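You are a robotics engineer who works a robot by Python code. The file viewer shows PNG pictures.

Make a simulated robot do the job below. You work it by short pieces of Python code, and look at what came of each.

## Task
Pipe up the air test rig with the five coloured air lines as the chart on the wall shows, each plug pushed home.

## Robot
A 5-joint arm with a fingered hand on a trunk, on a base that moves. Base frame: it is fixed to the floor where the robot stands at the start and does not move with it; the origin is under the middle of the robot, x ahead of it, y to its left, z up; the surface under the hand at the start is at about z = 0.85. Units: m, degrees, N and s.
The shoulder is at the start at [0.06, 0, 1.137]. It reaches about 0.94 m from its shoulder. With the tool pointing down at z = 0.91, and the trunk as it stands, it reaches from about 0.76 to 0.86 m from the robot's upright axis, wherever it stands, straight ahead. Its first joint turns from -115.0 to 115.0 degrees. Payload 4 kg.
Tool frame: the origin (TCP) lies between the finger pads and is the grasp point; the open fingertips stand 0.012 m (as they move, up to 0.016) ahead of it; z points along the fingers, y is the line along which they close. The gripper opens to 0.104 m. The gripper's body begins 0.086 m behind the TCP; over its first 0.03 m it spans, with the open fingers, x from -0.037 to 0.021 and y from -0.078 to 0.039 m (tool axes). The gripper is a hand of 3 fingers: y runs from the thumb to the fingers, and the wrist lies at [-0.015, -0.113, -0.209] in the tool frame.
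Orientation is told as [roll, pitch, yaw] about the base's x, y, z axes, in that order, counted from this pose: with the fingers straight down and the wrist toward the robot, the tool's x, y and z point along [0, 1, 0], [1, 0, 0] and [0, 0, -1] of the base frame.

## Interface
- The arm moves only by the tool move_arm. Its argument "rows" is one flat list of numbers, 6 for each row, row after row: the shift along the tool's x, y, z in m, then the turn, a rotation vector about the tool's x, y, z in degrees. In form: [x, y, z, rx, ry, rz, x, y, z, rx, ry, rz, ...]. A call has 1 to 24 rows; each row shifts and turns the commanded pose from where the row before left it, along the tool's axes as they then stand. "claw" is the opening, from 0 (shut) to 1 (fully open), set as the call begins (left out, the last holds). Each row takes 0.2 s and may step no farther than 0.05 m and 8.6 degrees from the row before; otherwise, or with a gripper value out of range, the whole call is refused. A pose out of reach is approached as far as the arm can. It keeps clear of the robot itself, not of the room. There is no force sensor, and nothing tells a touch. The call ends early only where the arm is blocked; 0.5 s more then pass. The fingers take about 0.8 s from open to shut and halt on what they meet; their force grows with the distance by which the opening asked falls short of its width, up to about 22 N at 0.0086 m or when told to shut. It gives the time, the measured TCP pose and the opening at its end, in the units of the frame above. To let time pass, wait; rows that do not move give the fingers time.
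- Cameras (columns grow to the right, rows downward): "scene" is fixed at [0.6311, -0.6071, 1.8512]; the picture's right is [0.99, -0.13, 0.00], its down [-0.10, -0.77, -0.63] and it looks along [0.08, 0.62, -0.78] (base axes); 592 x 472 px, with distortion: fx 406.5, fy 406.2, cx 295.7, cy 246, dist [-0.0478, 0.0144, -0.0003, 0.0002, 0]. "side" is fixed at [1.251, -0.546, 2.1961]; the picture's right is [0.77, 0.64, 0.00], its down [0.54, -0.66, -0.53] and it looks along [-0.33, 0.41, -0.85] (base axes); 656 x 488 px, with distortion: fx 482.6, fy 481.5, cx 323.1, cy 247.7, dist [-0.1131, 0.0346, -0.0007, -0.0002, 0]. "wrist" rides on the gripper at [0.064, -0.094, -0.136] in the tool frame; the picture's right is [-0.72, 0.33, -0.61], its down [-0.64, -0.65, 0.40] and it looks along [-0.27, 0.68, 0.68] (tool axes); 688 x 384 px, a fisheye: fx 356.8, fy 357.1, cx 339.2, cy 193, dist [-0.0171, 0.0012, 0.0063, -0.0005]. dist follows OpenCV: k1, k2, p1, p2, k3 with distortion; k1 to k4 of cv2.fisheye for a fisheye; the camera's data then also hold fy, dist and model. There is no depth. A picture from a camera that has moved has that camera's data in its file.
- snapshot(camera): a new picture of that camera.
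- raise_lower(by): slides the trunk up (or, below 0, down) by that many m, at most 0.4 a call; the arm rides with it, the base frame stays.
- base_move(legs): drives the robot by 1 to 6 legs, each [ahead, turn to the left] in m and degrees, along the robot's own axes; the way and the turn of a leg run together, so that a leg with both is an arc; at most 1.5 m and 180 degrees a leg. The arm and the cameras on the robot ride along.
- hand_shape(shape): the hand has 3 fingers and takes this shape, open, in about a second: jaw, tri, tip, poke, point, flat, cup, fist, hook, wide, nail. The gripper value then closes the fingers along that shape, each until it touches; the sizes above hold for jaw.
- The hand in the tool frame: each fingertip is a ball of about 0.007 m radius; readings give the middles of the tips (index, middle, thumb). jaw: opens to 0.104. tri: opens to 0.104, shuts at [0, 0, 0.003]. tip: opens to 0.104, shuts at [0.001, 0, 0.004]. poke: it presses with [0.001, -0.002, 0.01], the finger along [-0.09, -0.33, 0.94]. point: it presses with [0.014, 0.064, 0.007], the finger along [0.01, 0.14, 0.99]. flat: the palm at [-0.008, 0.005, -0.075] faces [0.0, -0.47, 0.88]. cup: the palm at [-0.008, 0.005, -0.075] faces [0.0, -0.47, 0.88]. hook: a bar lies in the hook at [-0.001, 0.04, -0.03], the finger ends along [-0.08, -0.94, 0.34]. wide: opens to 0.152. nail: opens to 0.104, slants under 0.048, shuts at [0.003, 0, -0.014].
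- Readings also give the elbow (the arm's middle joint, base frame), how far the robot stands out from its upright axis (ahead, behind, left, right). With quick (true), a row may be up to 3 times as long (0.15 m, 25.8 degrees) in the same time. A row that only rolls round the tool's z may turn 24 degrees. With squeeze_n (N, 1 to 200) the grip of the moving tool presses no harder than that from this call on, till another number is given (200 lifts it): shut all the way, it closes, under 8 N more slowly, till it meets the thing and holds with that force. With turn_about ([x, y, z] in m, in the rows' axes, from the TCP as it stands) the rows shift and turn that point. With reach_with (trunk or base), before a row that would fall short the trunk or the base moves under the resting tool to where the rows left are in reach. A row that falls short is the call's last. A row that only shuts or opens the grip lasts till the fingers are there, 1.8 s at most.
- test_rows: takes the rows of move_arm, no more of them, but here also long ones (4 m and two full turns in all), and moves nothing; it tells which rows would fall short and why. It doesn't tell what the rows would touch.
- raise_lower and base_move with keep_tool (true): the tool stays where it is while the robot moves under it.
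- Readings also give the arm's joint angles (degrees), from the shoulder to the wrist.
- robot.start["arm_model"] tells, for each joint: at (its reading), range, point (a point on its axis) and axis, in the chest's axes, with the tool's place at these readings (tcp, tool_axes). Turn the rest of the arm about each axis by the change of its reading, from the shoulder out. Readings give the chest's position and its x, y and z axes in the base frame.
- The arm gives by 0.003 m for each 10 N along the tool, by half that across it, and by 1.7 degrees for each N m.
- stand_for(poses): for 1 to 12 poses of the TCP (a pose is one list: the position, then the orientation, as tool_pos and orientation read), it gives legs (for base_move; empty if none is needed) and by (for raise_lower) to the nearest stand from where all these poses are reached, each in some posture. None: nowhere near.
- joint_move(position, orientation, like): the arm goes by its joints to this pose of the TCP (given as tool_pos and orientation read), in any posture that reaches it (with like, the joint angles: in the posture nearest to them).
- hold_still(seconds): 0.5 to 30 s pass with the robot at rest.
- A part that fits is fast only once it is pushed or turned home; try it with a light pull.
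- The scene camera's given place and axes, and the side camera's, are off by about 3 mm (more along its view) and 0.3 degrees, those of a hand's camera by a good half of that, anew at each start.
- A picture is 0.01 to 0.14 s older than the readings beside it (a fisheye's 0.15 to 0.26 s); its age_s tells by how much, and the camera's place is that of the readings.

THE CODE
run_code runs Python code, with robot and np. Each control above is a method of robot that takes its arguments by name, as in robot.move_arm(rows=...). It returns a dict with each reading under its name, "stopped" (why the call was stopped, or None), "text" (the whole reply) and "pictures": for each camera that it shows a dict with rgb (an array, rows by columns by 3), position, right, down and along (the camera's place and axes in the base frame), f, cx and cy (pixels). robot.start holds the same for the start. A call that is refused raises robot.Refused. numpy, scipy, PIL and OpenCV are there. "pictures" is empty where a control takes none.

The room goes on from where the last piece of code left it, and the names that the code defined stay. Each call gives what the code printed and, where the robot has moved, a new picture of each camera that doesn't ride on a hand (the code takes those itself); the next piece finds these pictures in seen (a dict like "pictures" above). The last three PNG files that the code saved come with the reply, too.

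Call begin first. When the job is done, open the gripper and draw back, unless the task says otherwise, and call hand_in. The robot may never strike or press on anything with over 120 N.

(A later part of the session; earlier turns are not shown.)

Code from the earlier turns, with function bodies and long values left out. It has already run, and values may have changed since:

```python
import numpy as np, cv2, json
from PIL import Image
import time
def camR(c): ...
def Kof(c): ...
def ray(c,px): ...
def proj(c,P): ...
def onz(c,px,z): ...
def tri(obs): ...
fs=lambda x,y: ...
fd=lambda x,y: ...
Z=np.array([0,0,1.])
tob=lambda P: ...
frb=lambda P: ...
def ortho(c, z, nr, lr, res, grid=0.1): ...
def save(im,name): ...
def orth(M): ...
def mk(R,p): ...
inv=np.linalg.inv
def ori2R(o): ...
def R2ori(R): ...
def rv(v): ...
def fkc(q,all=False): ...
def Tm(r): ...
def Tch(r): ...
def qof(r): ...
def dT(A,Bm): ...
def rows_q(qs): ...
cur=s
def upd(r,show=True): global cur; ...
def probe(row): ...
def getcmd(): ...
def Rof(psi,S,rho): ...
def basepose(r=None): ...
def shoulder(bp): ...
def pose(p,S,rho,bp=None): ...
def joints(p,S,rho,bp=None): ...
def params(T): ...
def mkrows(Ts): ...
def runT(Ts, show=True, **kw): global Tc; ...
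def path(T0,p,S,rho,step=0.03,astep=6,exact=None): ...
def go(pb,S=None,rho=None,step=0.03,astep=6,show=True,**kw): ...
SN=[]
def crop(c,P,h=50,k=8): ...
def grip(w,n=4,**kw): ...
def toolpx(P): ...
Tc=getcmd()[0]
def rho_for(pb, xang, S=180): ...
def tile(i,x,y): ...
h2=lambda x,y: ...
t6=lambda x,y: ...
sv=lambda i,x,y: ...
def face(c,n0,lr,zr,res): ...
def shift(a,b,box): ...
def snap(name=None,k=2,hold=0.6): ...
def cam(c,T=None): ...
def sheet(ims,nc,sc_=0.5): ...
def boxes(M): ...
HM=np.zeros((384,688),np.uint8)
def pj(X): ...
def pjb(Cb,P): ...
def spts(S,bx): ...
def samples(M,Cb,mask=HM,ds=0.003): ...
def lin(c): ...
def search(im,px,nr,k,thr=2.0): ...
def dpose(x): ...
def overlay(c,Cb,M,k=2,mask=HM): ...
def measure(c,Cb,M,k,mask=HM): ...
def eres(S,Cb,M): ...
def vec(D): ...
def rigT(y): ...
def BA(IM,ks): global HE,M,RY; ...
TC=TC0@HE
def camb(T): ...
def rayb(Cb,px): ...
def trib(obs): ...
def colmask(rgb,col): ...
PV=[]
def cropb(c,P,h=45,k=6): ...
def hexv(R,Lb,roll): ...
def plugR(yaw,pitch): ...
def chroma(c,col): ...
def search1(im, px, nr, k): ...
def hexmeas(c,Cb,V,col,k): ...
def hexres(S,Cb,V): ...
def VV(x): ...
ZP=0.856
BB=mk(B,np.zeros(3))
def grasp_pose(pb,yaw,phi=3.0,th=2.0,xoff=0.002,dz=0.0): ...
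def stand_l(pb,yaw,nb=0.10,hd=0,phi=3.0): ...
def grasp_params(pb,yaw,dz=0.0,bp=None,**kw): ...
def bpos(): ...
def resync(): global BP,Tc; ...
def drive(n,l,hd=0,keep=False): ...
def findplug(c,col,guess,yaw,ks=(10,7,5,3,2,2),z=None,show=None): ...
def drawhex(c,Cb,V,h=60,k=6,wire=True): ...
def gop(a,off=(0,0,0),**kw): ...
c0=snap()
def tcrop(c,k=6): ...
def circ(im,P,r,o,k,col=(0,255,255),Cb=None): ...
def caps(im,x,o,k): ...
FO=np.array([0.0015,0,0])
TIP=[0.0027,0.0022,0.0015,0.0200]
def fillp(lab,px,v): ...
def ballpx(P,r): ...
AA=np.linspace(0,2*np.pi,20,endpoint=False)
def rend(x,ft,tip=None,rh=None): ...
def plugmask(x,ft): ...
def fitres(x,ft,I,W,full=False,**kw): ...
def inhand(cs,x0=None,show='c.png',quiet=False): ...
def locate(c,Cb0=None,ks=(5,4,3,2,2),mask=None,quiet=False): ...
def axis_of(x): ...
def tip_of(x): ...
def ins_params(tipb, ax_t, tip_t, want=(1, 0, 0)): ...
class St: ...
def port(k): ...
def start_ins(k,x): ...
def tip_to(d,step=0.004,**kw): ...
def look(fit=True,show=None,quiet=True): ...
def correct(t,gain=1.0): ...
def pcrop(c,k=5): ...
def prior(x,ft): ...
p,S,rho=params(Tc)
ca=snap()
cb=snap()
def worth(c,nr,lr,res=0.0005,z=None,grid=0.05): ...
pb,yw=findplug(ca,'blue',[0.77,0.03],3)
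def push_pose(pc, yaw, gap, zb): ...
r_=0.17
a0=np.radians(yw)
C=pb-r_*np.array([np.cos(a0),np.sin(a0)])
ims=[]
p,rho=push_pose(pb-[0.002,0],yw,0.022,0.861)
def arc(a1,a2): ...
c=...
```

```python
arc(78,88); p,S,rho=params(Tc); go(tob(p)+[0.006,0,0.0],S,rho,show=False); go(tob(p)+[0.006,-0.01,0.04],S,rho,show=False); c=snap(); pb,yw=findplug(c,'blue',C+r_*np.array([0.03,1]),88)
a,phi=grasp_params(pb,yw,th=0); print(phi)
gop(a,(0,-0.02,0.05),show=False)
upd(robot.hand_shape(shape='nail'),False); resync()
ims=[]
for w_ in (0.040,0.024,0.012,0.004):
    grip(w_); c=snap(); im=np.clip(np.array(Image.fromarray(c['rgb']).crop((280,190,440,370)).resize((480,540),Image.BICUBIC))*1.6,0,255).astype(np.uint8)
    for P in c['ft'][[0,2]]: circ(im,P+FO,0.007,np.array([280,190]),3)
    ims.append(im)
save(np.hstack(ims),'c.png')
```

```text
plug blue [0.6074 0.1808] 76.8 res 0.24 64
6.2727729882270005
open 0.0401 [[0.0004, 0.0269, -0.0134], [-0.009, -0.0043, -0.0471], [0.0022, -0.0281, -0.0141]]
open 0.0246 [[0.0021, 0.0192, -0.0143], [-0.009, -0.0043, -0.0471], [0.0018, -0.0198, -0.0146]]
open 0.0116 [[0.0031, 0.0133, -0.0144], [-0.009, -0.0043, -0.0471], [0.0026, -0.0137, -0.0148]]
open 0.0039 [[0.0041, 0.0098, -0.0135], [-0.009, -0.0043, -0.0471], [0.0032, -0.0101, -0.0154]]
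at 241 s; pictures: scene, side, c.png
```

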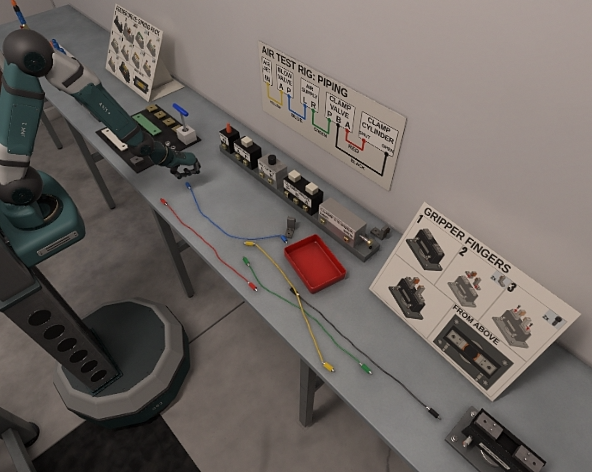

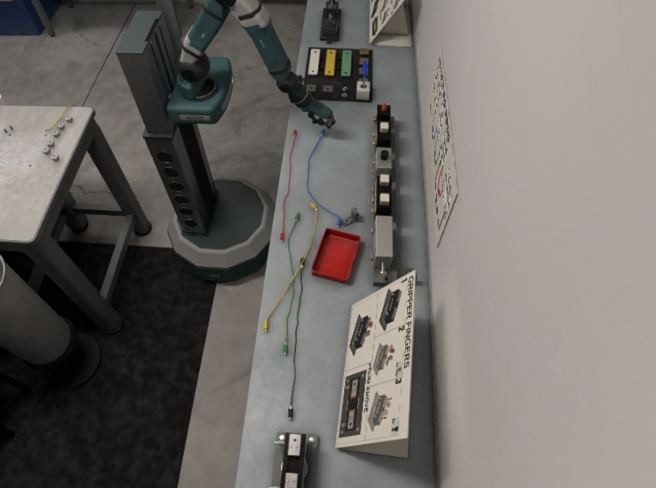

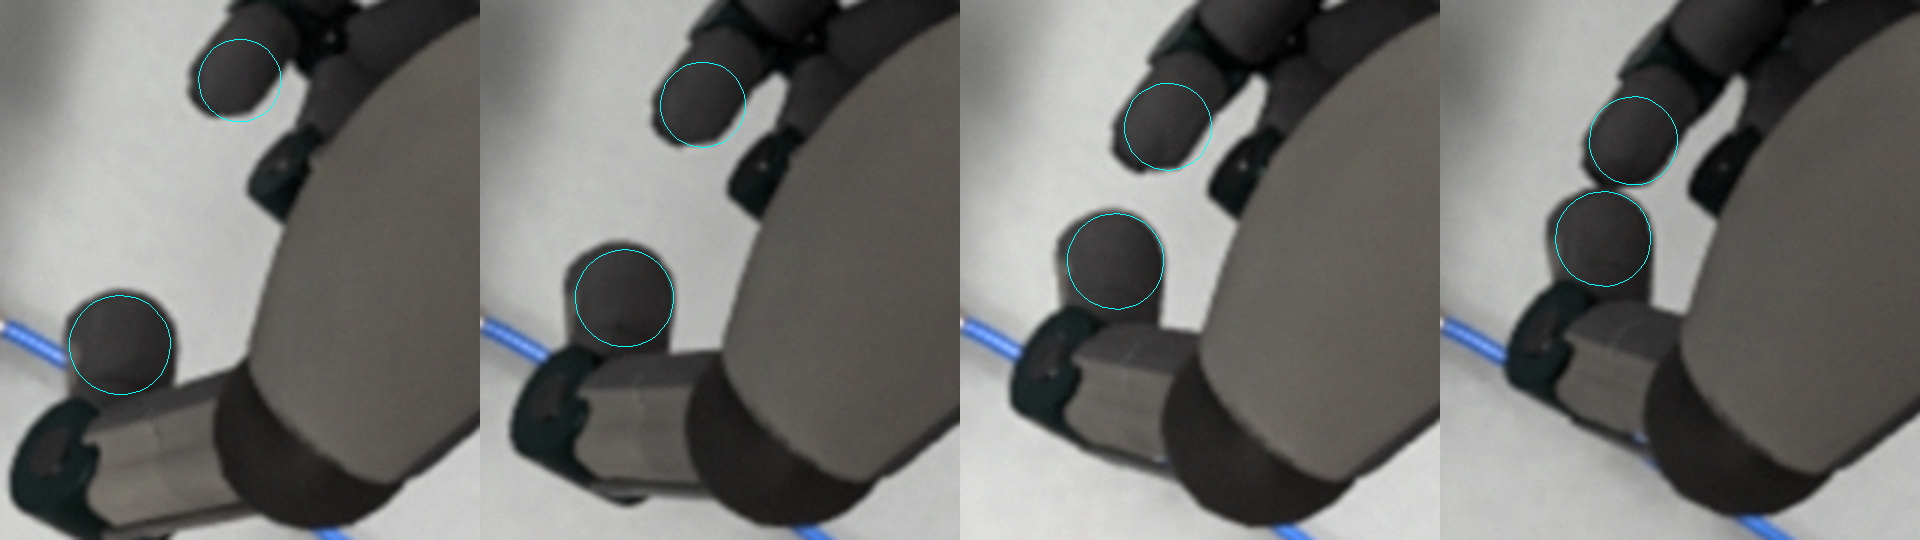

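```python
ZT=0.852; GP=dict(px=0.0055,pz=-0.0145)
def grasp_pose(pb,yaw,phi=3.0,th=0.0,dz=0.0):
    x=np.array([np.cos(np.radians(yaw)),np.sin(np.radians(yaw)),0]); z=-Z; y=np.cross(z,x)
    R=np.array([x,y,z]).T@rv([0,phi,0])@rv([-th,0,0])
    p=np.array([pb[0],pb[1],ZT+0.007+dz])-R@np.array([GP['px'],0,GP['pz']])
    return inv(BB)@mk(R,p)
grip(0.026)
a,phi=grasp_params(pb,yw); gop(a,(0,-0.012,0.025),show=False); c=snap(); pb,yw=findplug(c,'blue',pb,yw,show='c2.png'); off=tob(Tc[:3,3]-c['Tm'][:3,3]); print(off)
a,phi=grasp_params(pb,yw); print(phi); gop(a,off+[0,0,0.02],show=False); gop(a,off+[0,0,0.008],step=0.006,show=False); prev=snap(); ims=[]
for dz in (0.006,0.004,0.002,0.0,-0.002):
    gop(a,off+[0,0,dz],step=0.003,show=False); c=snap(); zz=(BB@c['Tm']@np.c_[c['ft'],np.ones(3)].T)[2]
    sh=shift(prev,c,(30,20,260,160)); print(dz,tob(c['Tm'][:3,3]-a[0]),zz,sh,cur['fingertips']); prev=c; ims.append(c)
def ncrop(c,k=5): return np.clip(np.array(Image.fromarray(c['rgb']).crop((290,195,400,305)).resize((110*k,110*k),Image.BICUBIC))*1.6,0,255).astype(np.uint8)
save(sheet([ncrop(c) for c in ims[2:]],3,1.0),'c.png')
```

```text
open 0.0258 [[0.0024, 0.0194, -0.0133], [-0.009, -0.0043, -0.0471], [0.0017, -0.0211, -0.0152]]
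plug blue [0.6066 0.1804] 77.5 res 0.31 74
[-0.001   0.0024  0.    ]
5.588534492282137
0.006 [-0.0013  0.0018  0.006 ] [0.8635 0.8961 0.8654] [ 0.78 -2.38] [[0.0024, 0.0194, -0.0133], [-0.009, -0.0043, -0.0471], [0.0017, -0.0211, -0.0152]]
0.004 [-0.0004  0.0019  0.0036] [0.861  0.8936 0.863 ] [-0.02 -1.24] [[0.0024, 0.0194, -0.0133], [-0.009, -0.0043, -0.0471], [0.0017, -0.0211, -0.0152]]
0.002 [-0.0004  0.0019  0.0036] [0.861  0.8936 0.863 ] [ 0.07 -0.04] [[0.0024, 0.0194, -0.0133], [-0.009, -0.0043, -0.0471], [0.0017, -0.0211, -0.0152]]
0.0 [-0.0012  0.0012  0.0021] [0.8596 0.8922 0.8615] [ 0.46 -3.85] [[0.0024, 0.0194, -0.0133], [-0.009, -0.0043, -0.0471], [0.0017, -0.0211, -0.0152]]
-0.002 [-0.0003  0.0022 -0.0008] [0.8573 0.8893 0.8586] [-0.31 -2.77] [[0.0013, 0.0201, -0.014], [-0.009, -0.0043, -0.0471], [0.0017, -0.0211, -0.0152]]
at 252 s; pictures: scene, side, c2.png, c.png
```

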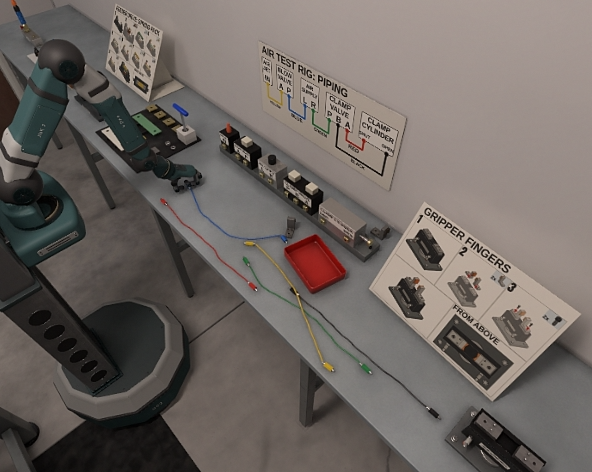

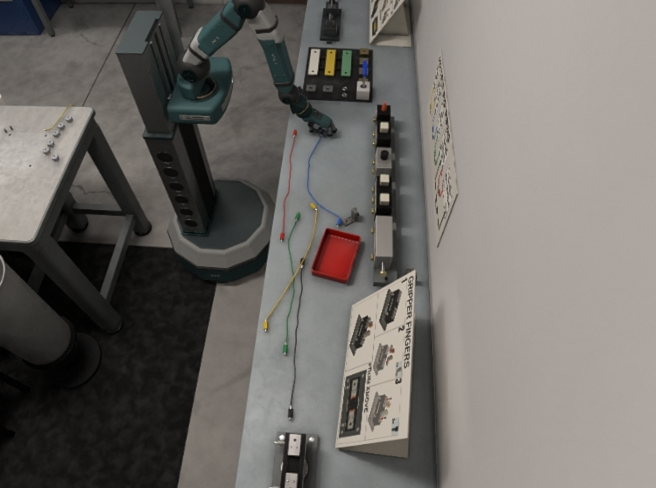

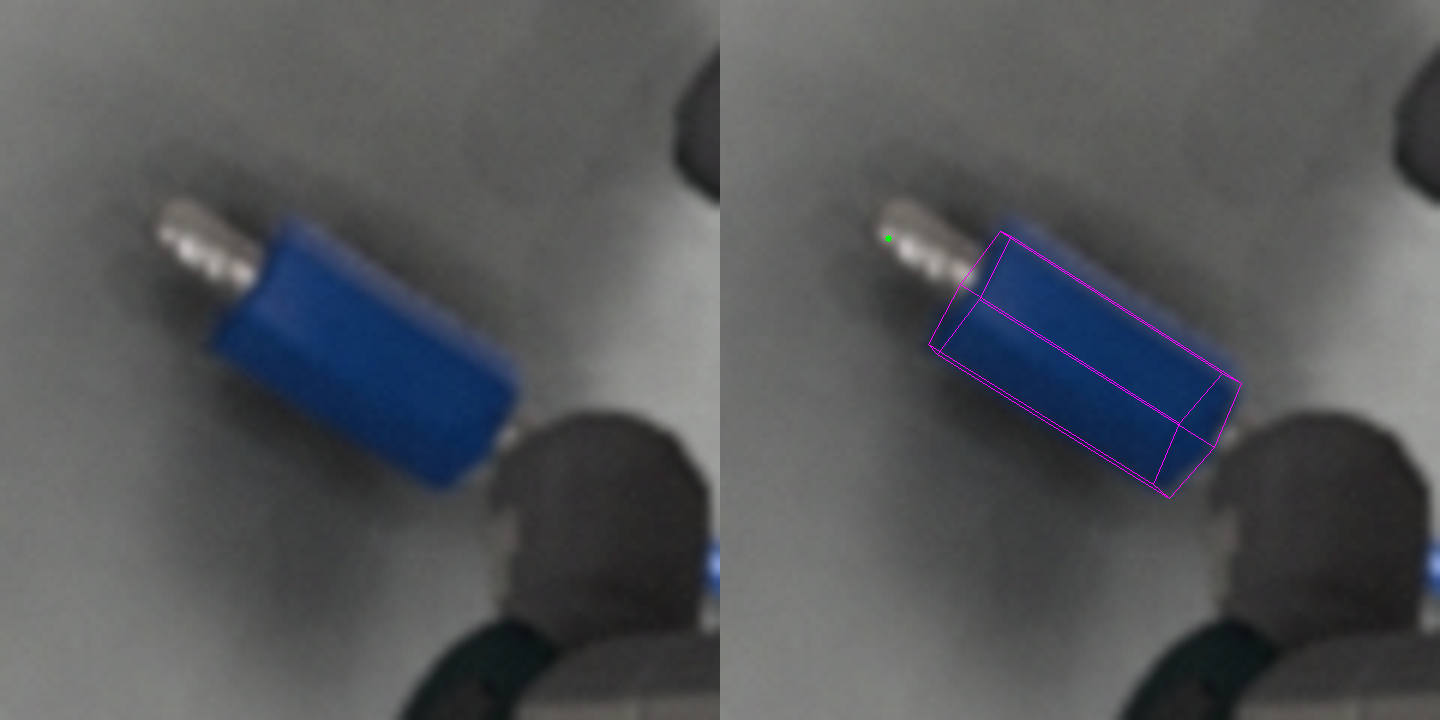

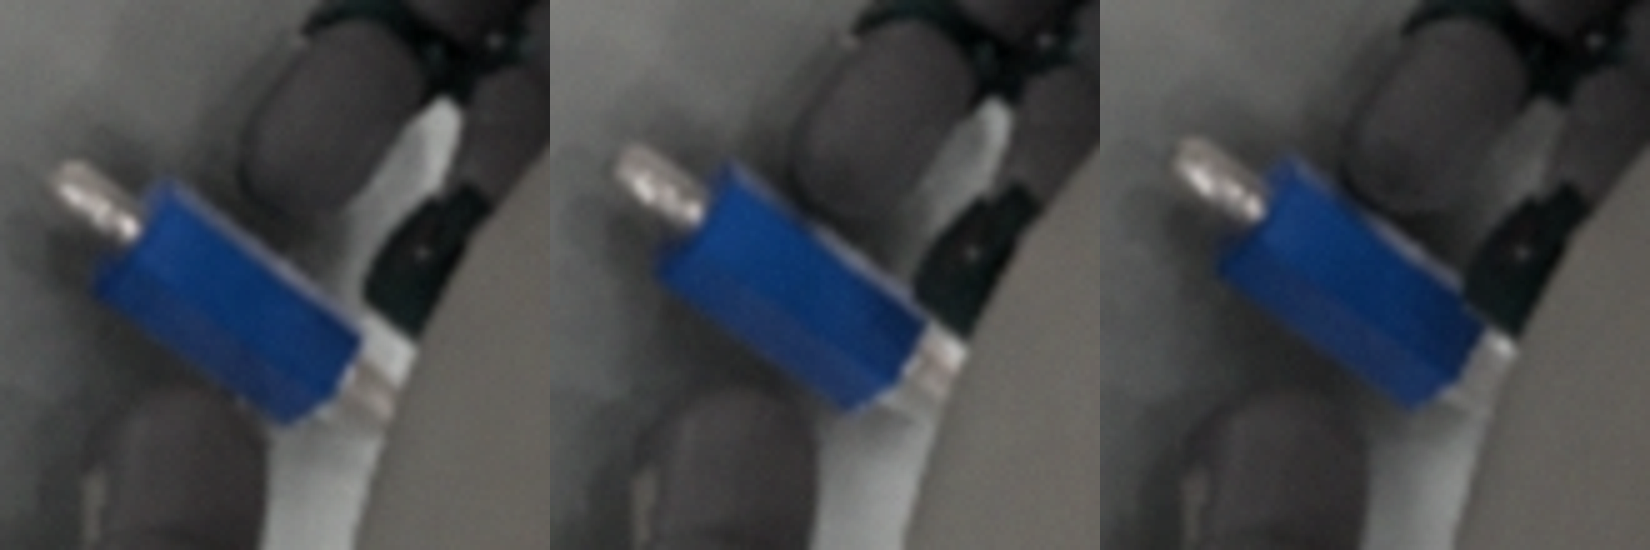

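```python
ims=[prev]
for dz in (-0.004,-0.006):
    gop(a,off+[0,-0.001,dz],step=0.003,show=False); c=snap(); zz=(BB@c['Tm']@np.c_[c['ft'],np.ones(3)].T)[2]
    sh=shift(prev,c,(30,20,260,160)); print(dz,tob(c['Tm'][:3,3]-a[0]),zz,sh,cur['fingertips'],qof(cur)); prev=c; ims.append(c)
save(sheet([ncrop(c) for c in ims],3,1.0),'c.png')
```

```text
-0.004 [-0.0006  0.0031 -0.0023] [0.8558 0.8878 0.8571] [ 0.29 -0.69] [[0.0013, 0.0201, -0.014], [-0.009, -0.0043, -0.0471], [0.0014, -0.0208, -0.0153]] [  4.7  35.9 133.  -26.3   9.2]
-0.006 [-0.0007  0.0036 -0.0019] [0.8562 0.8882 0.8569] [0.77 1.18] [[0.0013, 0.0201, -0.014], [-0.009, -0.0043, -0.0471], [0.0015, -0.0196, -0.0147]] [  4.6  35.9 133.  -26.3   9.3]
at 254 s; pictures: scene, side, c.png
```

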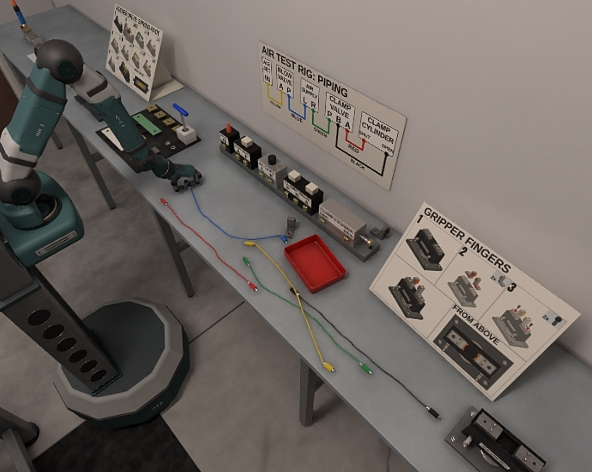

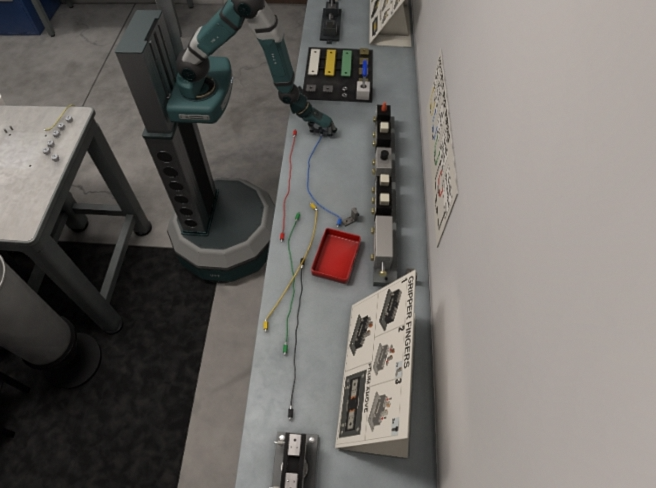

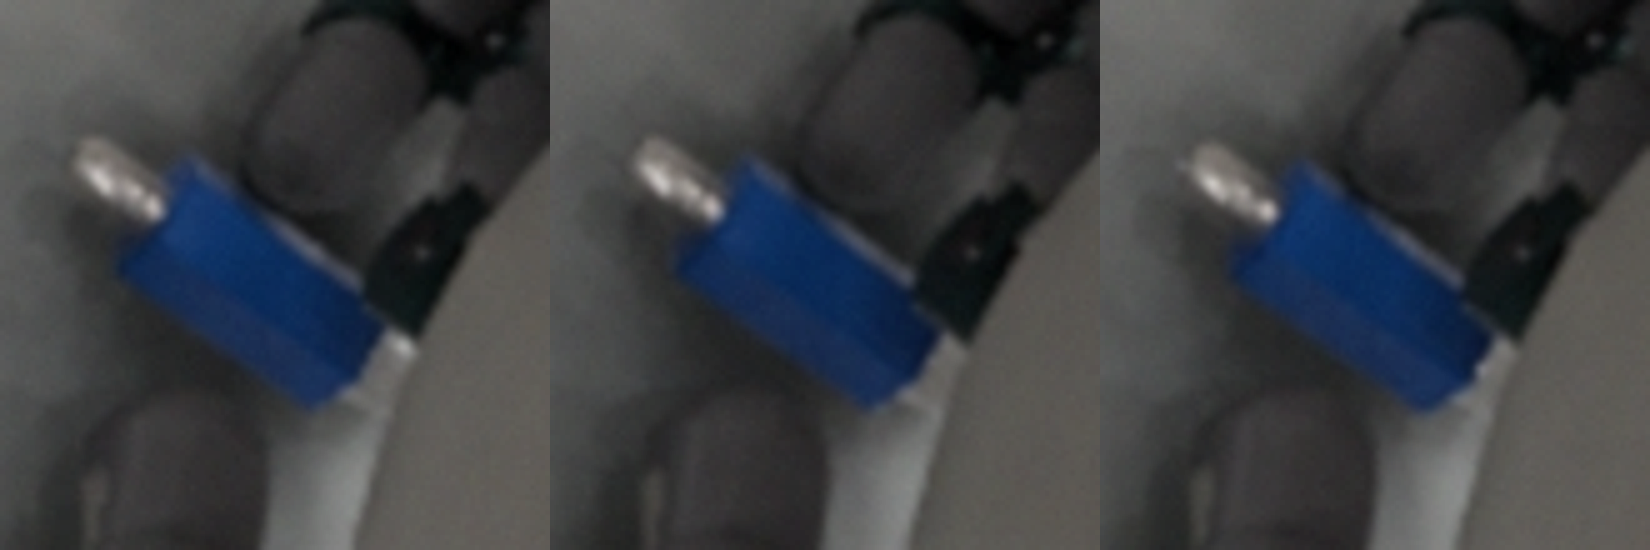

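```python
gop(a,off+[0,-0.003,-0.0045],step=0.003,show=False); ims=[snap()]
grip(0.0,n=5,squeeze_n=5); ims.append(snap())
gop(a,off+[0,-0.003,0.016],step=0.008,show=False); ims.append(snap()); print(cur['opening'],cur['fingertips'])
grip(0.0,n=5,squeeze_n=12); ims.append(snap())
for i in range(2): ims.append(snap(hold=3)); print(cur['opening'],cur['fingertips'])
save(sheet([ncrop(c) for c in ims],3,1.0),'c.png')
```

```text
open 0.0105 [[0.0027, 0.0099, -0.014], [-0.0089, -0.0039, -0.0508], [0.003, -0.0145, -0.0148]]
0.0091 [[0.0038, 0.0099, -0.0138], [-0.01, -0.0033, -0.057], [0.003, -0.0136, -0.0149]]
open 0.0062 [[0.0052, 0.0085, -0.013], [-0.0092, -0.0024, -0.0579], [0.004, -0.0143, -0.0147]]
0.0062 [[0.0052, 0.0085, -0.013], [-0.0092, -0.0024, -0.0579], [0.004, -0.0143, -0.0147]]
0.0062 [[0.0023, 0.0093, -0.0132], [-0.0092, -0.0024, -0.0579], [0.004, -0.0143, -0.0147]]
at 267 s; pictures: scene, side, c.png
```

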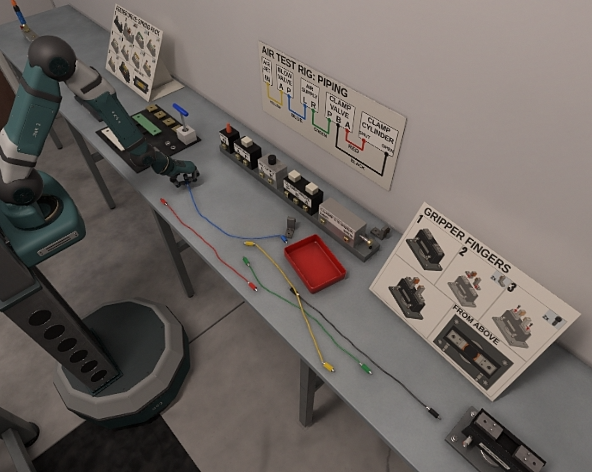

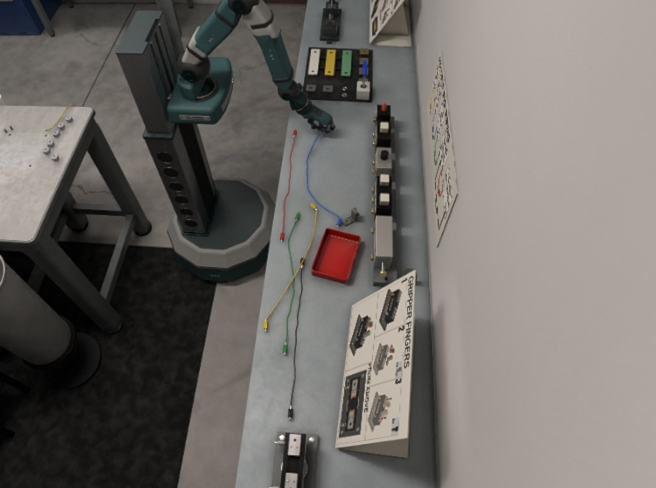

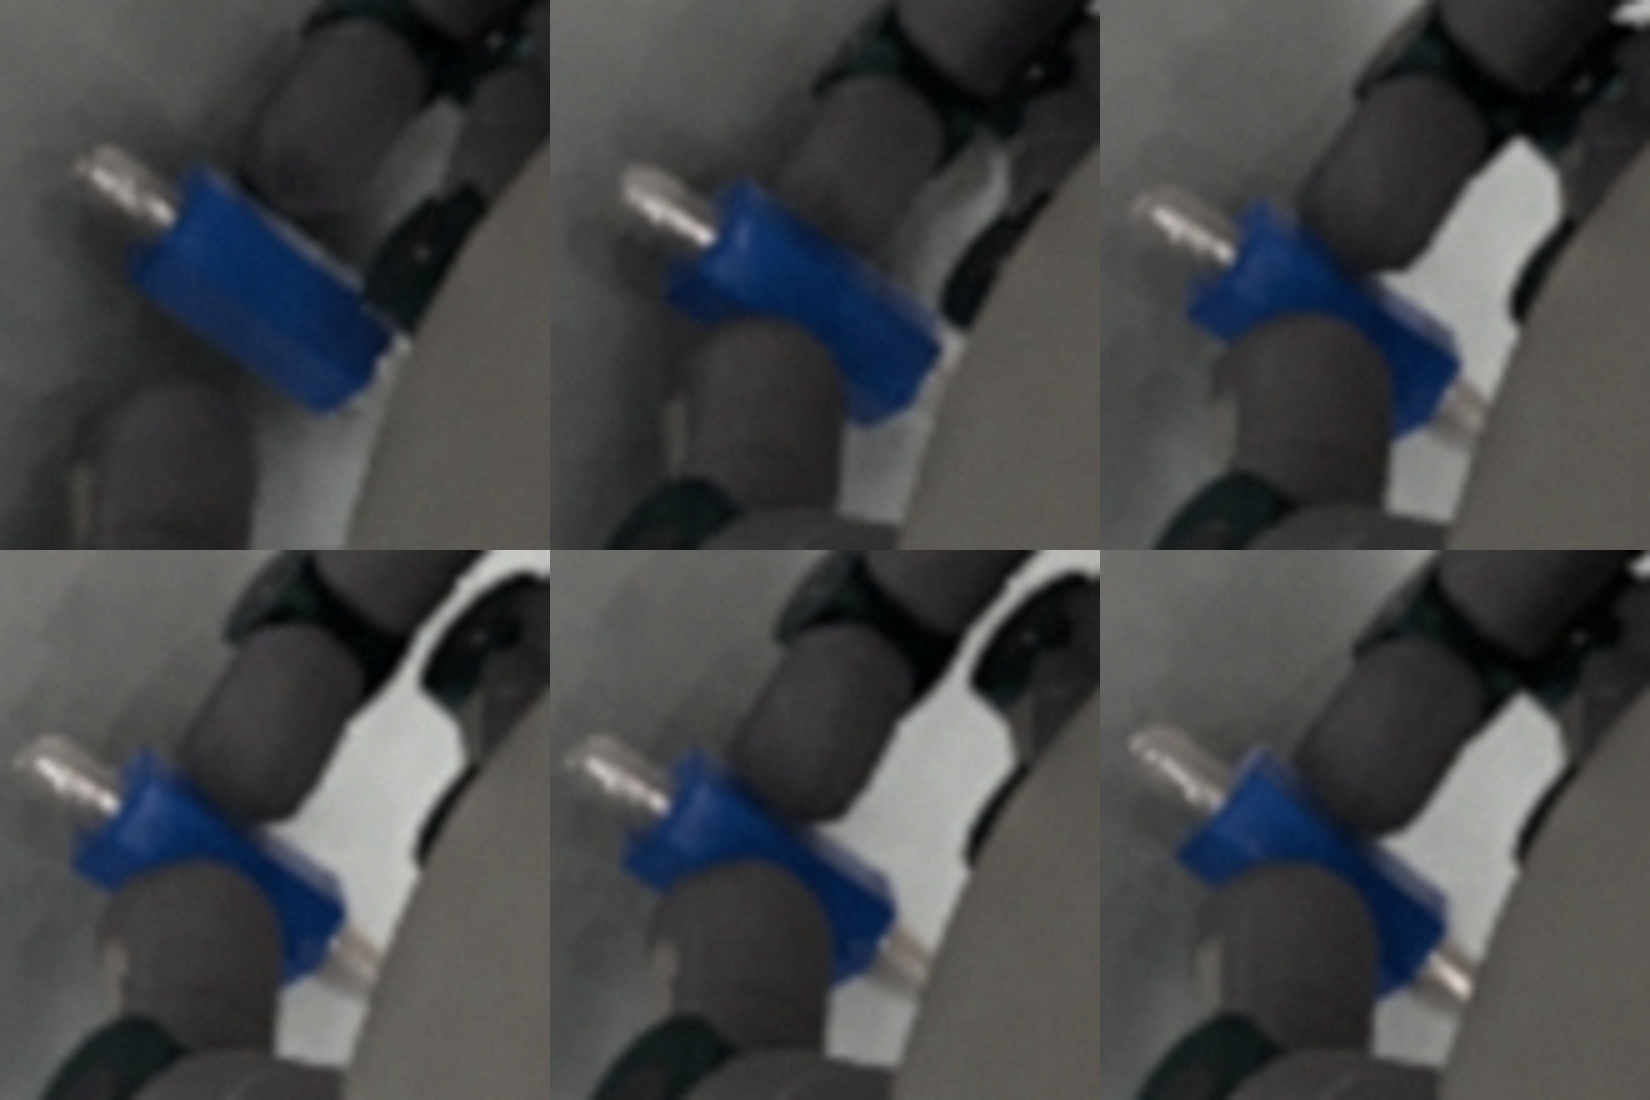

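```python
GE=dict(RH=0.0068,LB=0.0235,rt=0.0028,tl=0.002,re=0.0016,LT=0.0203,c1=0.0046,c2=0.0032,LC=0.0205,BL=0.85)
SS=5
class View:
    def __init__(s_,c,Cb,P,W=92):
        s_.Cb=Cb; s_.W=W; px=pjb(Cb,P); s_.o=np.clip(np.round(px-W/2).astype(int),0,[688-W,384-W]); cs=c if isinstance(c,list) else [c]
        s_.I=np.mean([k['rgb'][s_.o[1]:s_.o[1]+W,s_.o[0]:s_.o[0]+W].astype(np.float32) for k in cs],0); s_.back=[]; s_.front=[]
        s_.gx,s_.gy=np.meshgrid(np.arange(W)/W-.5,np.arange(W)/W-.5)
    def fill(s_,lab,px,v):
        q=((px-s_.o+.5)*SS-.5)*16; cv2.fillConvexPoly(lab,cv2.convexHull(np.round(q).astype(np.int32)),v,cv2.LINE_8,4)
    def ball(s_,P,r):
        d=P-s_.Cb[:3,3]; d/=np.linalg.norm(d); u=np.cross(d,[1,0,0]); u/=np.linalg.norm(u); v=np.cross(d,u); a=np.linspace(0,2*np.pi,24,endpoint=False)[:,None]
        return pjb(s_.Cb,P+r*(np.cos(a)*u+np.sin(a)*v))
    def rend(s_,x,G):
        lab=np.zeros((s_.W*SS,)*2,np.uint8); R=plugR(x[3],x[4]); cen=x[:3]; V=hexv(G['RH'],G['LB'],x[5])@R.T+cen; q=pjb(s_.Cb,V); O=s_.Cb[:3,3]
        for b in s_.back: s_.fill(lab,b,1)
        ring=lambda xx,r:np.c_[np.full(20,xx),r*np.cos(AA),r*np.sin(AA)]
        tp=pjb(s_.Cb,np.vstack([ring(G['LB']/2,G['rt']),ring(G['LT']-G['tl'],G['rt']),ring(G['LT'],G['re'])])@R.T+cen)
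        co=pjb(s_.Cb,np.vstack([ring(-G['LB']/2,G['c1']),ring(-G['LC'],G['c2'])])@R.T+cen)
        s_.fill(lab,tp,2); s_.fill(lab,co,10)
        if R[:,0]@(O-V[:6].mean(0))>0: s_.fill(lab,q[:6],3); s_.fill(lab,tp,2)
        if R[:,0]@(O-V[6:].mean(0))<0: s_.fill(lab,q[6:],3); s_.fill(lab,co,10)
        for j in range(6):
            idx=[j,(j+1)%6,j+6,(j+1)%6+6]; m=V[idx].mean(0)
            if (m-cen)@(O-m)>0: s_.fill(lab,q[idx],4+j)
        return np.array([cv2.GaussianBlur(cv2.resize((lab==k).astype(np.float32),(s_.W,s_.W),interpolation=cv2.INTER_AREA),(0,0),G['BL']) for k in range(11)])
    def setmask(s_,x,G,d=7):
        m=s_.rend(x,G); W=cv2.dilate((m[2:10].sum(0)>0.3).astype(np.uint8),np.ones((d,d),np.uint8)); lab=np.zeros((s_.W*SS,)*2,np.uint8)
        for b in s_.front: s_.fill(lab,b,1)
        W[cv2.resize(lab,(s_.W,s_.W),interpolation=cv2.INTER_NEAREST)>0]=0; s_.M=W>0
    def res(s_,x,G,full=False):
        m=s_.rend(x,G)[:,s_.M]; gx,gy=s_.gx[s_.M],s_.gy[s_.M]; body=m[4:10].sum(0)
        A=np.stack(list(m)+[m[0]*gx,m[0]*gy,m[0]*gx*gy,m[1]*gx,m[1]*gy,body*gx,body*gy,m[2]*gx,m[2]*gy],-1).astype(np.float64); I=s_.I[s_.M]
        co=np.linalg.solve(A.T@A+0.003*np.eye(A.shape[1]),A.T@I)
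        if full: return A@co
        r=A@co-I; g=r.mean(1,keepdims=True); r=(g*0.6+(r-g))/4; r=r.ravel()
        return r/(1+r*r/4)**0.25
    def show(s_,x,G,k=6):
        S_=s_.I*0.6; S_[s_.M]=s_.res(x,G,True); up=lambda a:np.clip(cv2.resize(a,None,fx=k,fy=k,interpolation=cv2.INTER_CUBIC)*1.6,0,255).astype(np.uint8)
        return np.hstack([up(s_.I),up(S_)])
def gn(f,x,st,it=8):
    r=f(x); c0=r@r
    for i in range(it):
        J=np.array([(f(x+e)-f(x-e))/2 for e in np.diag(st)]).T; H=J.T@J; d=-np.linalg.solve(H+1e-3*np.eye(len(x)),J.T@r); ok=False
        for al in (1.6,1,0.5,0.2):
            r2=f(x+al*d*st)
            if r2@r2<c0: x=x+al*d*st; r=r2; c0=r@r; ok=True; break
        if not ok or np.abs(d).max()<0.08: break
    return x,c0,H
GK=['RH','LB','rt','LT','BL']; out=[]; ims=[]
tests=[(c,np.array([0.631,0.264]),91) for c in PV]+[(SN[[i for i,k in enumerate(SN) if k is c0][0]],np.array([0.631,0.264]),91)]
for c,pp,yy in tests:
    Cb=BB@c['Tm']@TC; q,y2=findplug(c,'blue',pp,yy); x=np.array([q[0],q[1],0.8557,np.radians(y2),0,0]); v=View(c,Cb,x[:3]); G=dict(GE); y=np.r_[x[[0,1,3]],[G[k] for k in GK]]
    def unp(y): return np.array([y[0],y[1],0.8557,y[2],0,0]),dict(GE,**dict(zip(GK,y[3:])))
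    for it in range(2):
        v.setmask(*unp(y)); y,cost,H=gn(lambda y:v.res(*unp(y)),y,np.array([2e-4,2e-4,.01,1e-4,2e-4,1e-4,2e-4,.05]))
    print(y[3:7]*1e3,y[7].round(2),round(cost/v.M.sum(),2),np.linalg.norm(Cb[:3,3]-x[:3]).round(3)); out.append(y[3:]); ims.append(v.show(*unp(y),k=4))
print(np.median(out,0)*1e3); save(sheet(ims[:6],2,1.0),'c.png')
```

```text
plug blue [0.6309 0.2644] 90.6 res 0.24 72
[ 6.5501 23.8672  0.1659 19.6705] 1.6 2.58 0.228
plug blue [0.6304 0.2636] 91.1 res 0.18 78
[ 6.8629 23.7425  1.2308 18.6149] 1.29 2.38 0.207
plug blue [0.6315 0.2638] 91.6 res 0.29 76
[ 6.6721 23.2905  0.0365 21.0903] 1.53 1.76 0.214
plug blue [0.6318 0.263 ] 90.8 res 0.2 79
[ 6.4568 22.9991  1.7459 21.6813] 1.55 2.17 0.204
plug blue [0.6304 0.2646] 90.8 res 0.26 76
[ 6.4889 23.9012  0.8832 19.1169] 1.39 1.89 0.206
plug blue [0.6326 0.2648] 90.8 res 0.1 78
[ 6.8637 23.8717  5.0765 21.3062] 1.52 3.44 0.197
plug blue [0.6301 0.2628] 90.4 res 0.15 70
[ 8.5914 25.5809  1.1715 20.4762] 4.42 3.75 0.182
[   6.6721   23.8672    1.1715   20.4762 1533.5275]
at 267 s; pictures: c.png
```

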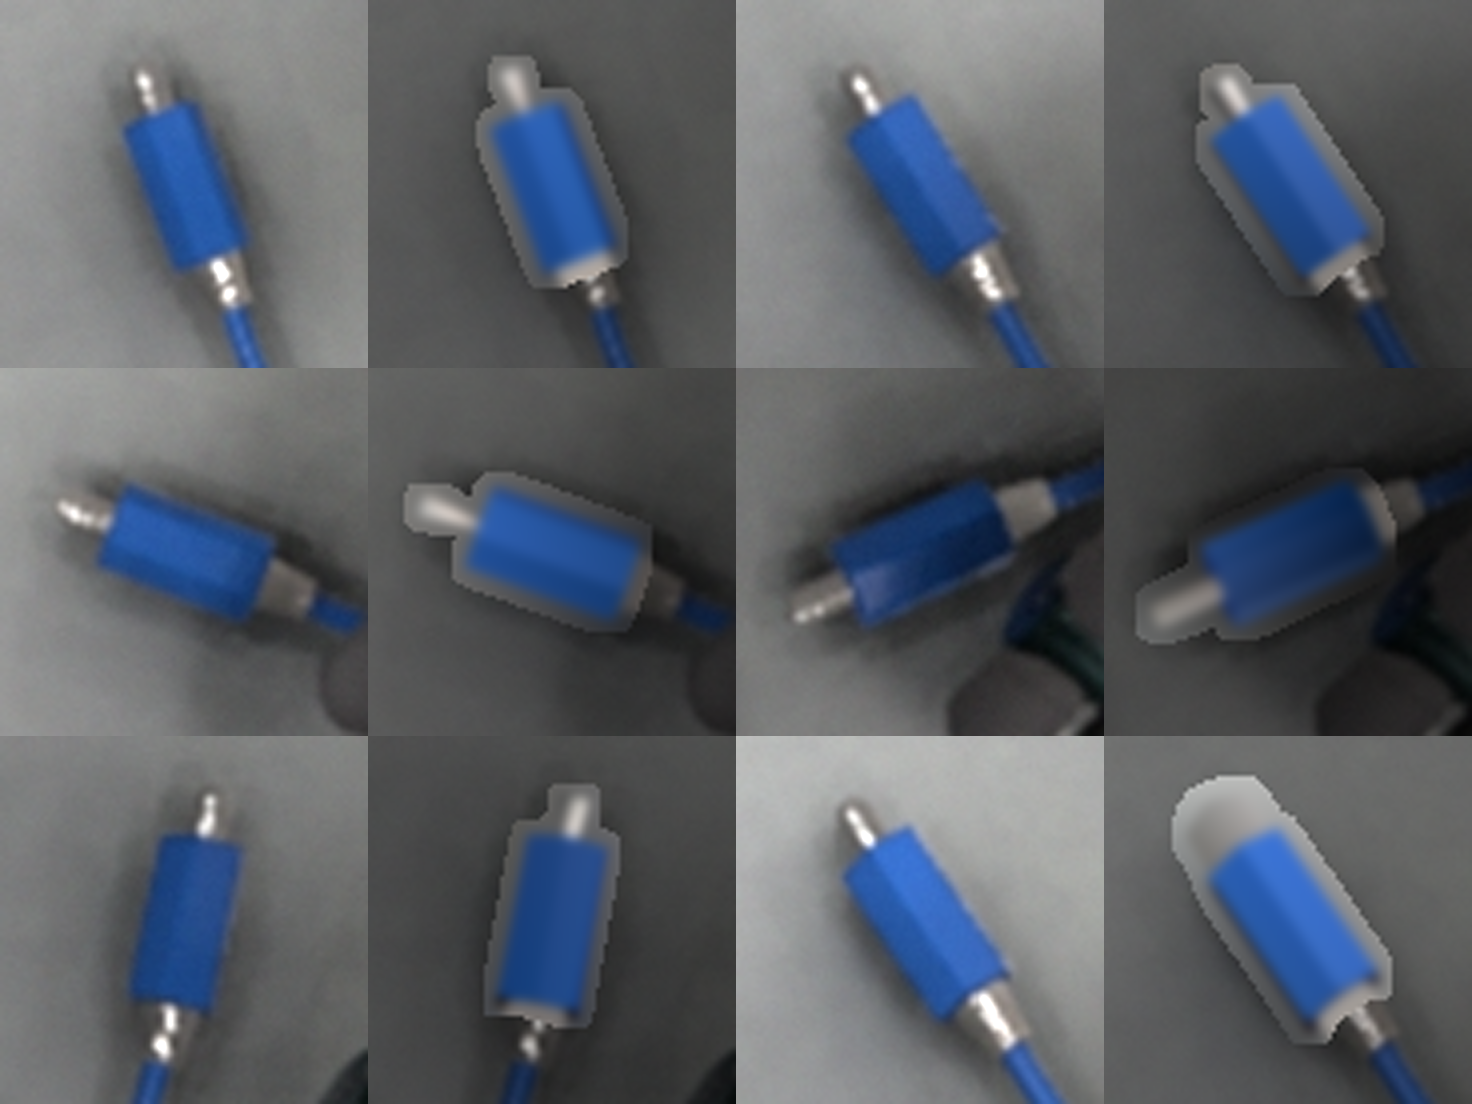

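```python
GE.update(RH=0.0067,LB=0.0237,BL=1.05,LT=0.0205); RH,LB=GE['RH'],GE['LB']; TIP[3]=GE['LT']
ims=[]
p=[0.65,0.12,0.89]; go(p,165,rho_for(p,45,165),step=0.015,astep=4,show=False); ims.append(snap()); print(cur['opening'],cur['fingertips'])
p=[0.72,0.02,0.895]; go(p,178,rho_for(p,0),step=0.015,astep=4,show=False)
for i in range(2): ims.append(snap('w.png',hold=1.5)); print(cur['opening'],cur['fingertips'])
save(sheet([ncrop(c) for c in ims],3,1.0),'c.png')
```

```text
0.0062 [[0.0035, 0.0086, -0.0138], [-0.0092, -0.0024, -0.0579], [0.004, -0.0143, -0.0147]]
0.0065 [[0.0027, 0.0095, -0.0127], [-0.0092, -0.0024, -0.0579], [0.0016, -0.0126, -0.0146]]
0.0063 [[0.0027, 0.0095, -0.0127], [-0.0092, -0.0024, -0.0579], [0.0016, -0.0126, -0.0146]]
at 277 s; pictures: scene, side, w.png, c.png
```

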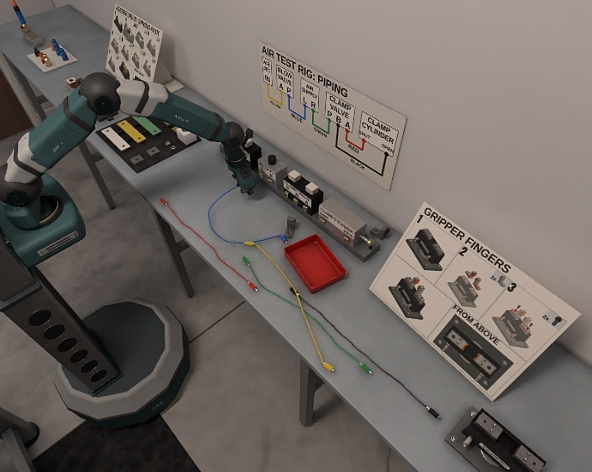

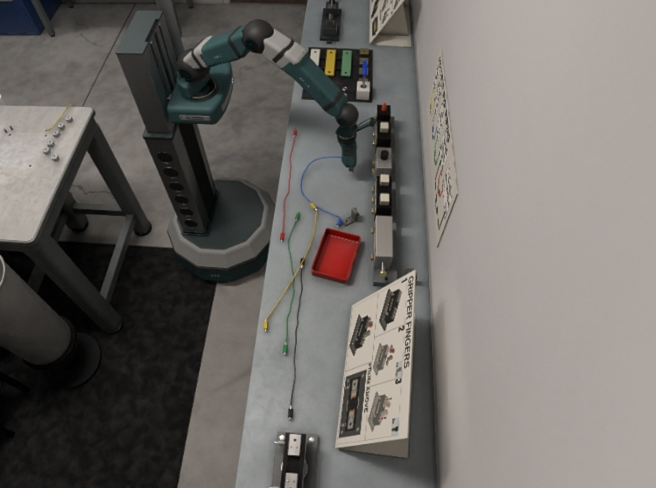

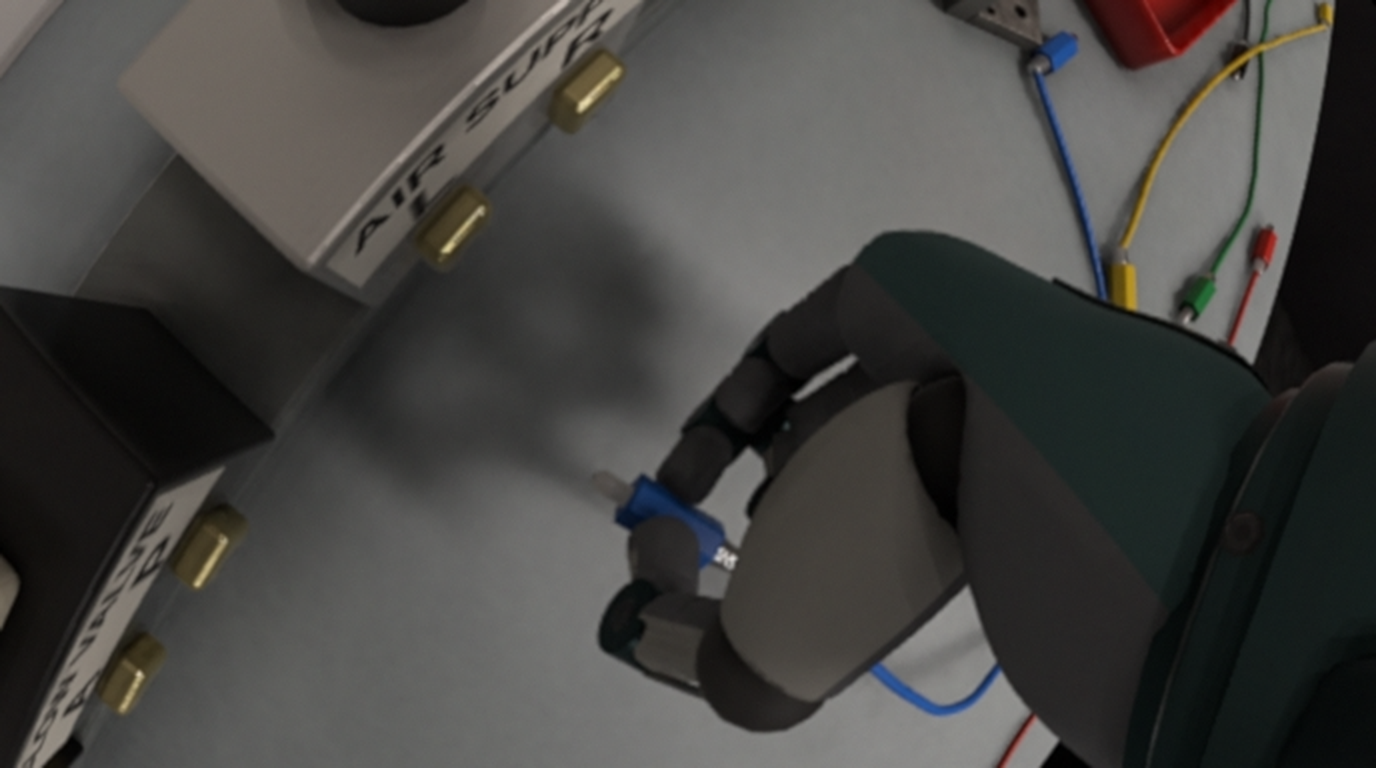

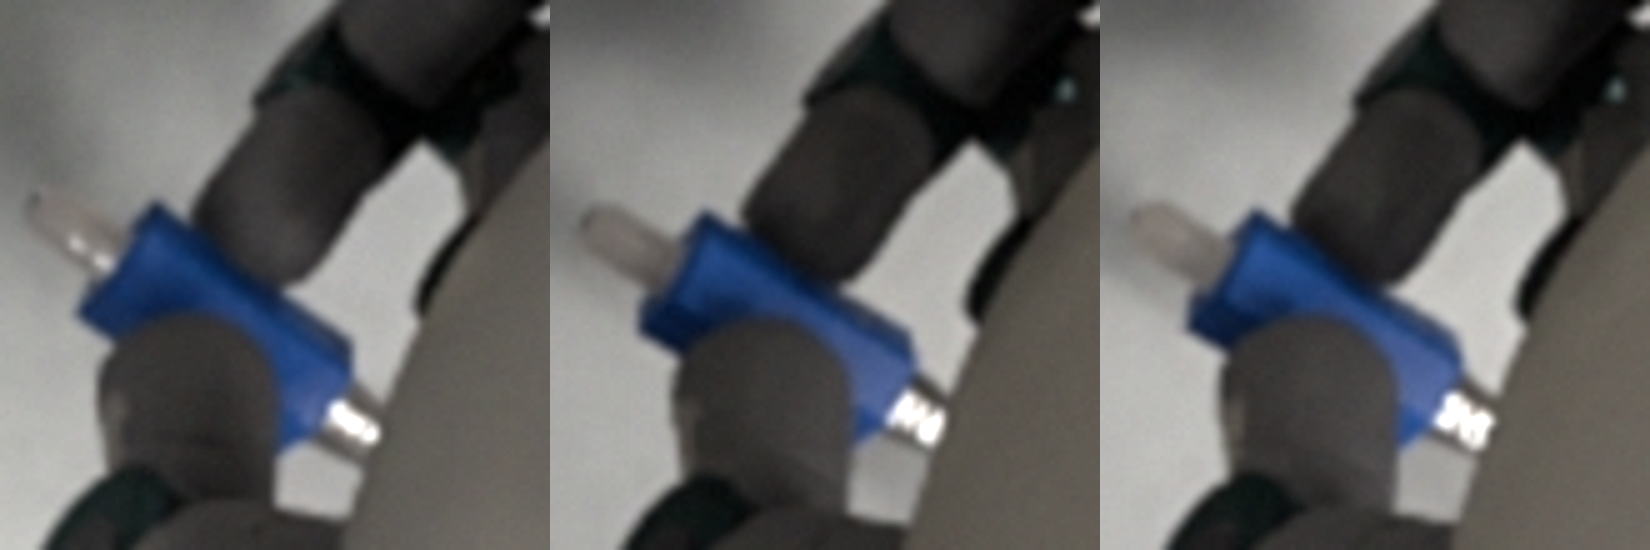

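```python
ZOFF=0.0008
def hview(c):
    cs=c if isinstance(c,list) else [c]; ft=cs[-1]['ft']+FO
    v=View(cs,TC,np.array([0.005,-0.002,-0.013])); v.ft=ft
    v.back=[np.vstack([v.ball(ft[0]+[0.001,0,0.0005],0.0072),v.ball(ft[0]+[0.001,0.009,-0.006],0.007)])]
    v.front=[np.vstack([v.ball(ft[2]+[0.0005,0,0],0.0085),v.ball(ft[2]+[0,-0.014,-0.006],0.0088)]),np.array([[366,180],[420,180],[420,330],[352,330],[360,290],[372,255],[385,232],[385,200]],float)]
    return v
def prior(x,ft):
    ax=axis_of(x); m=(ft[0]+ft[2])/2; P=x[:3]+ax*((m[0]-x[0])/ax[0])
    return np.array([(P[1]-m[1])/0.0005,(P[2]-m[2]-ZOFF)/0.0008,x[3]/0.12,(x[4]+0.03)/0.12])
def inhand(cs,x0=None,show='c.png',quiet=False,hide=None):
    v=hview(cs); m=(v.ft[0]+v.ft[2])/2; sols=[]
    if hide is not None: v.front=v.front+hide
    starts=[x0] if x0 is not None else [np.array([m[0]+dx,m[1],m[2]+ZOFF,0,0,ro]) for dx in (-0.002,0.002) for ro in (0,np.pi/6)]
    for x in starts:
        for it in range(2):
            v.setmask(x,GE); x,cost,H=gn(lambda y:np.r_[v.res(y,GE)*0.15,prior(y,v.ft)],x,np.array([2e-4]*3+[.012,.012,.04]),6)
        sols.append((cost/v.M.sum()/0.15**2,x))
    cost,x=min(sols,key=lambda a:a[0])
    if not quiet: print('in hand c',(x[:3]*1e3).round(1),'ang',np.degrees(x[3:]).round(1),'tip',(tip_of(x)*1e3).round(1),'cost',[round(float(a[0]),2) for a in sols],'prior',prior(x,v.ft).round(1))
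    if show: v.setmask(x,GE); save(v.show(x,GE,7),show)
    return x
t0=time.time()
for c in ims: xh=inhand(c)
print(time.time()-t0)
HM2=HM.copy(); cv2.circle(HM2,(312,250),26,1,-1); cv2.fillPoly(HM2,[np.array([(295,270),(292,335),(380,375),(430,360),(500,300),(400,200)],np.int32)],1)
Tr=locate(c); print(Tr[:3,:3]@axis_of(xh))
```

```text
in hand c [  5.   -3.6 -11. ] ang [ 2.2 -8.  41.1] tip [25.3 -2.9 -8.1] cost [4.63, 4.67, 3.16, 3.09] prior [-1.6  3.2  0.3 -0.9]
in hand c [  3.2  -2.6 -10.2] ang [-2.7 -9.  39.4] tip [23.4 -3.5 -7. ] cost [4.65, 4.71, 2.62, 2.77] prior [-2.1  3.4 -0.4 -1.1]
in hand c [  3.3  -2.8 -10.3] ang [  0.1 -10.9  42.4] tip [23.4 -2.8 -6.4] cost [5.15, 5.41, 3.1, 3.35] prior [-2.6  3.3  0.  -1.3]
14.315242290496826
loc n 133 med 0.4 vs reading [-0.9883 -0.0572  0.1874] [-0.16  0.12  0.19]
[ 0.9867  0.1032 -0.1254]
at 277 s; pictures: c.png
```

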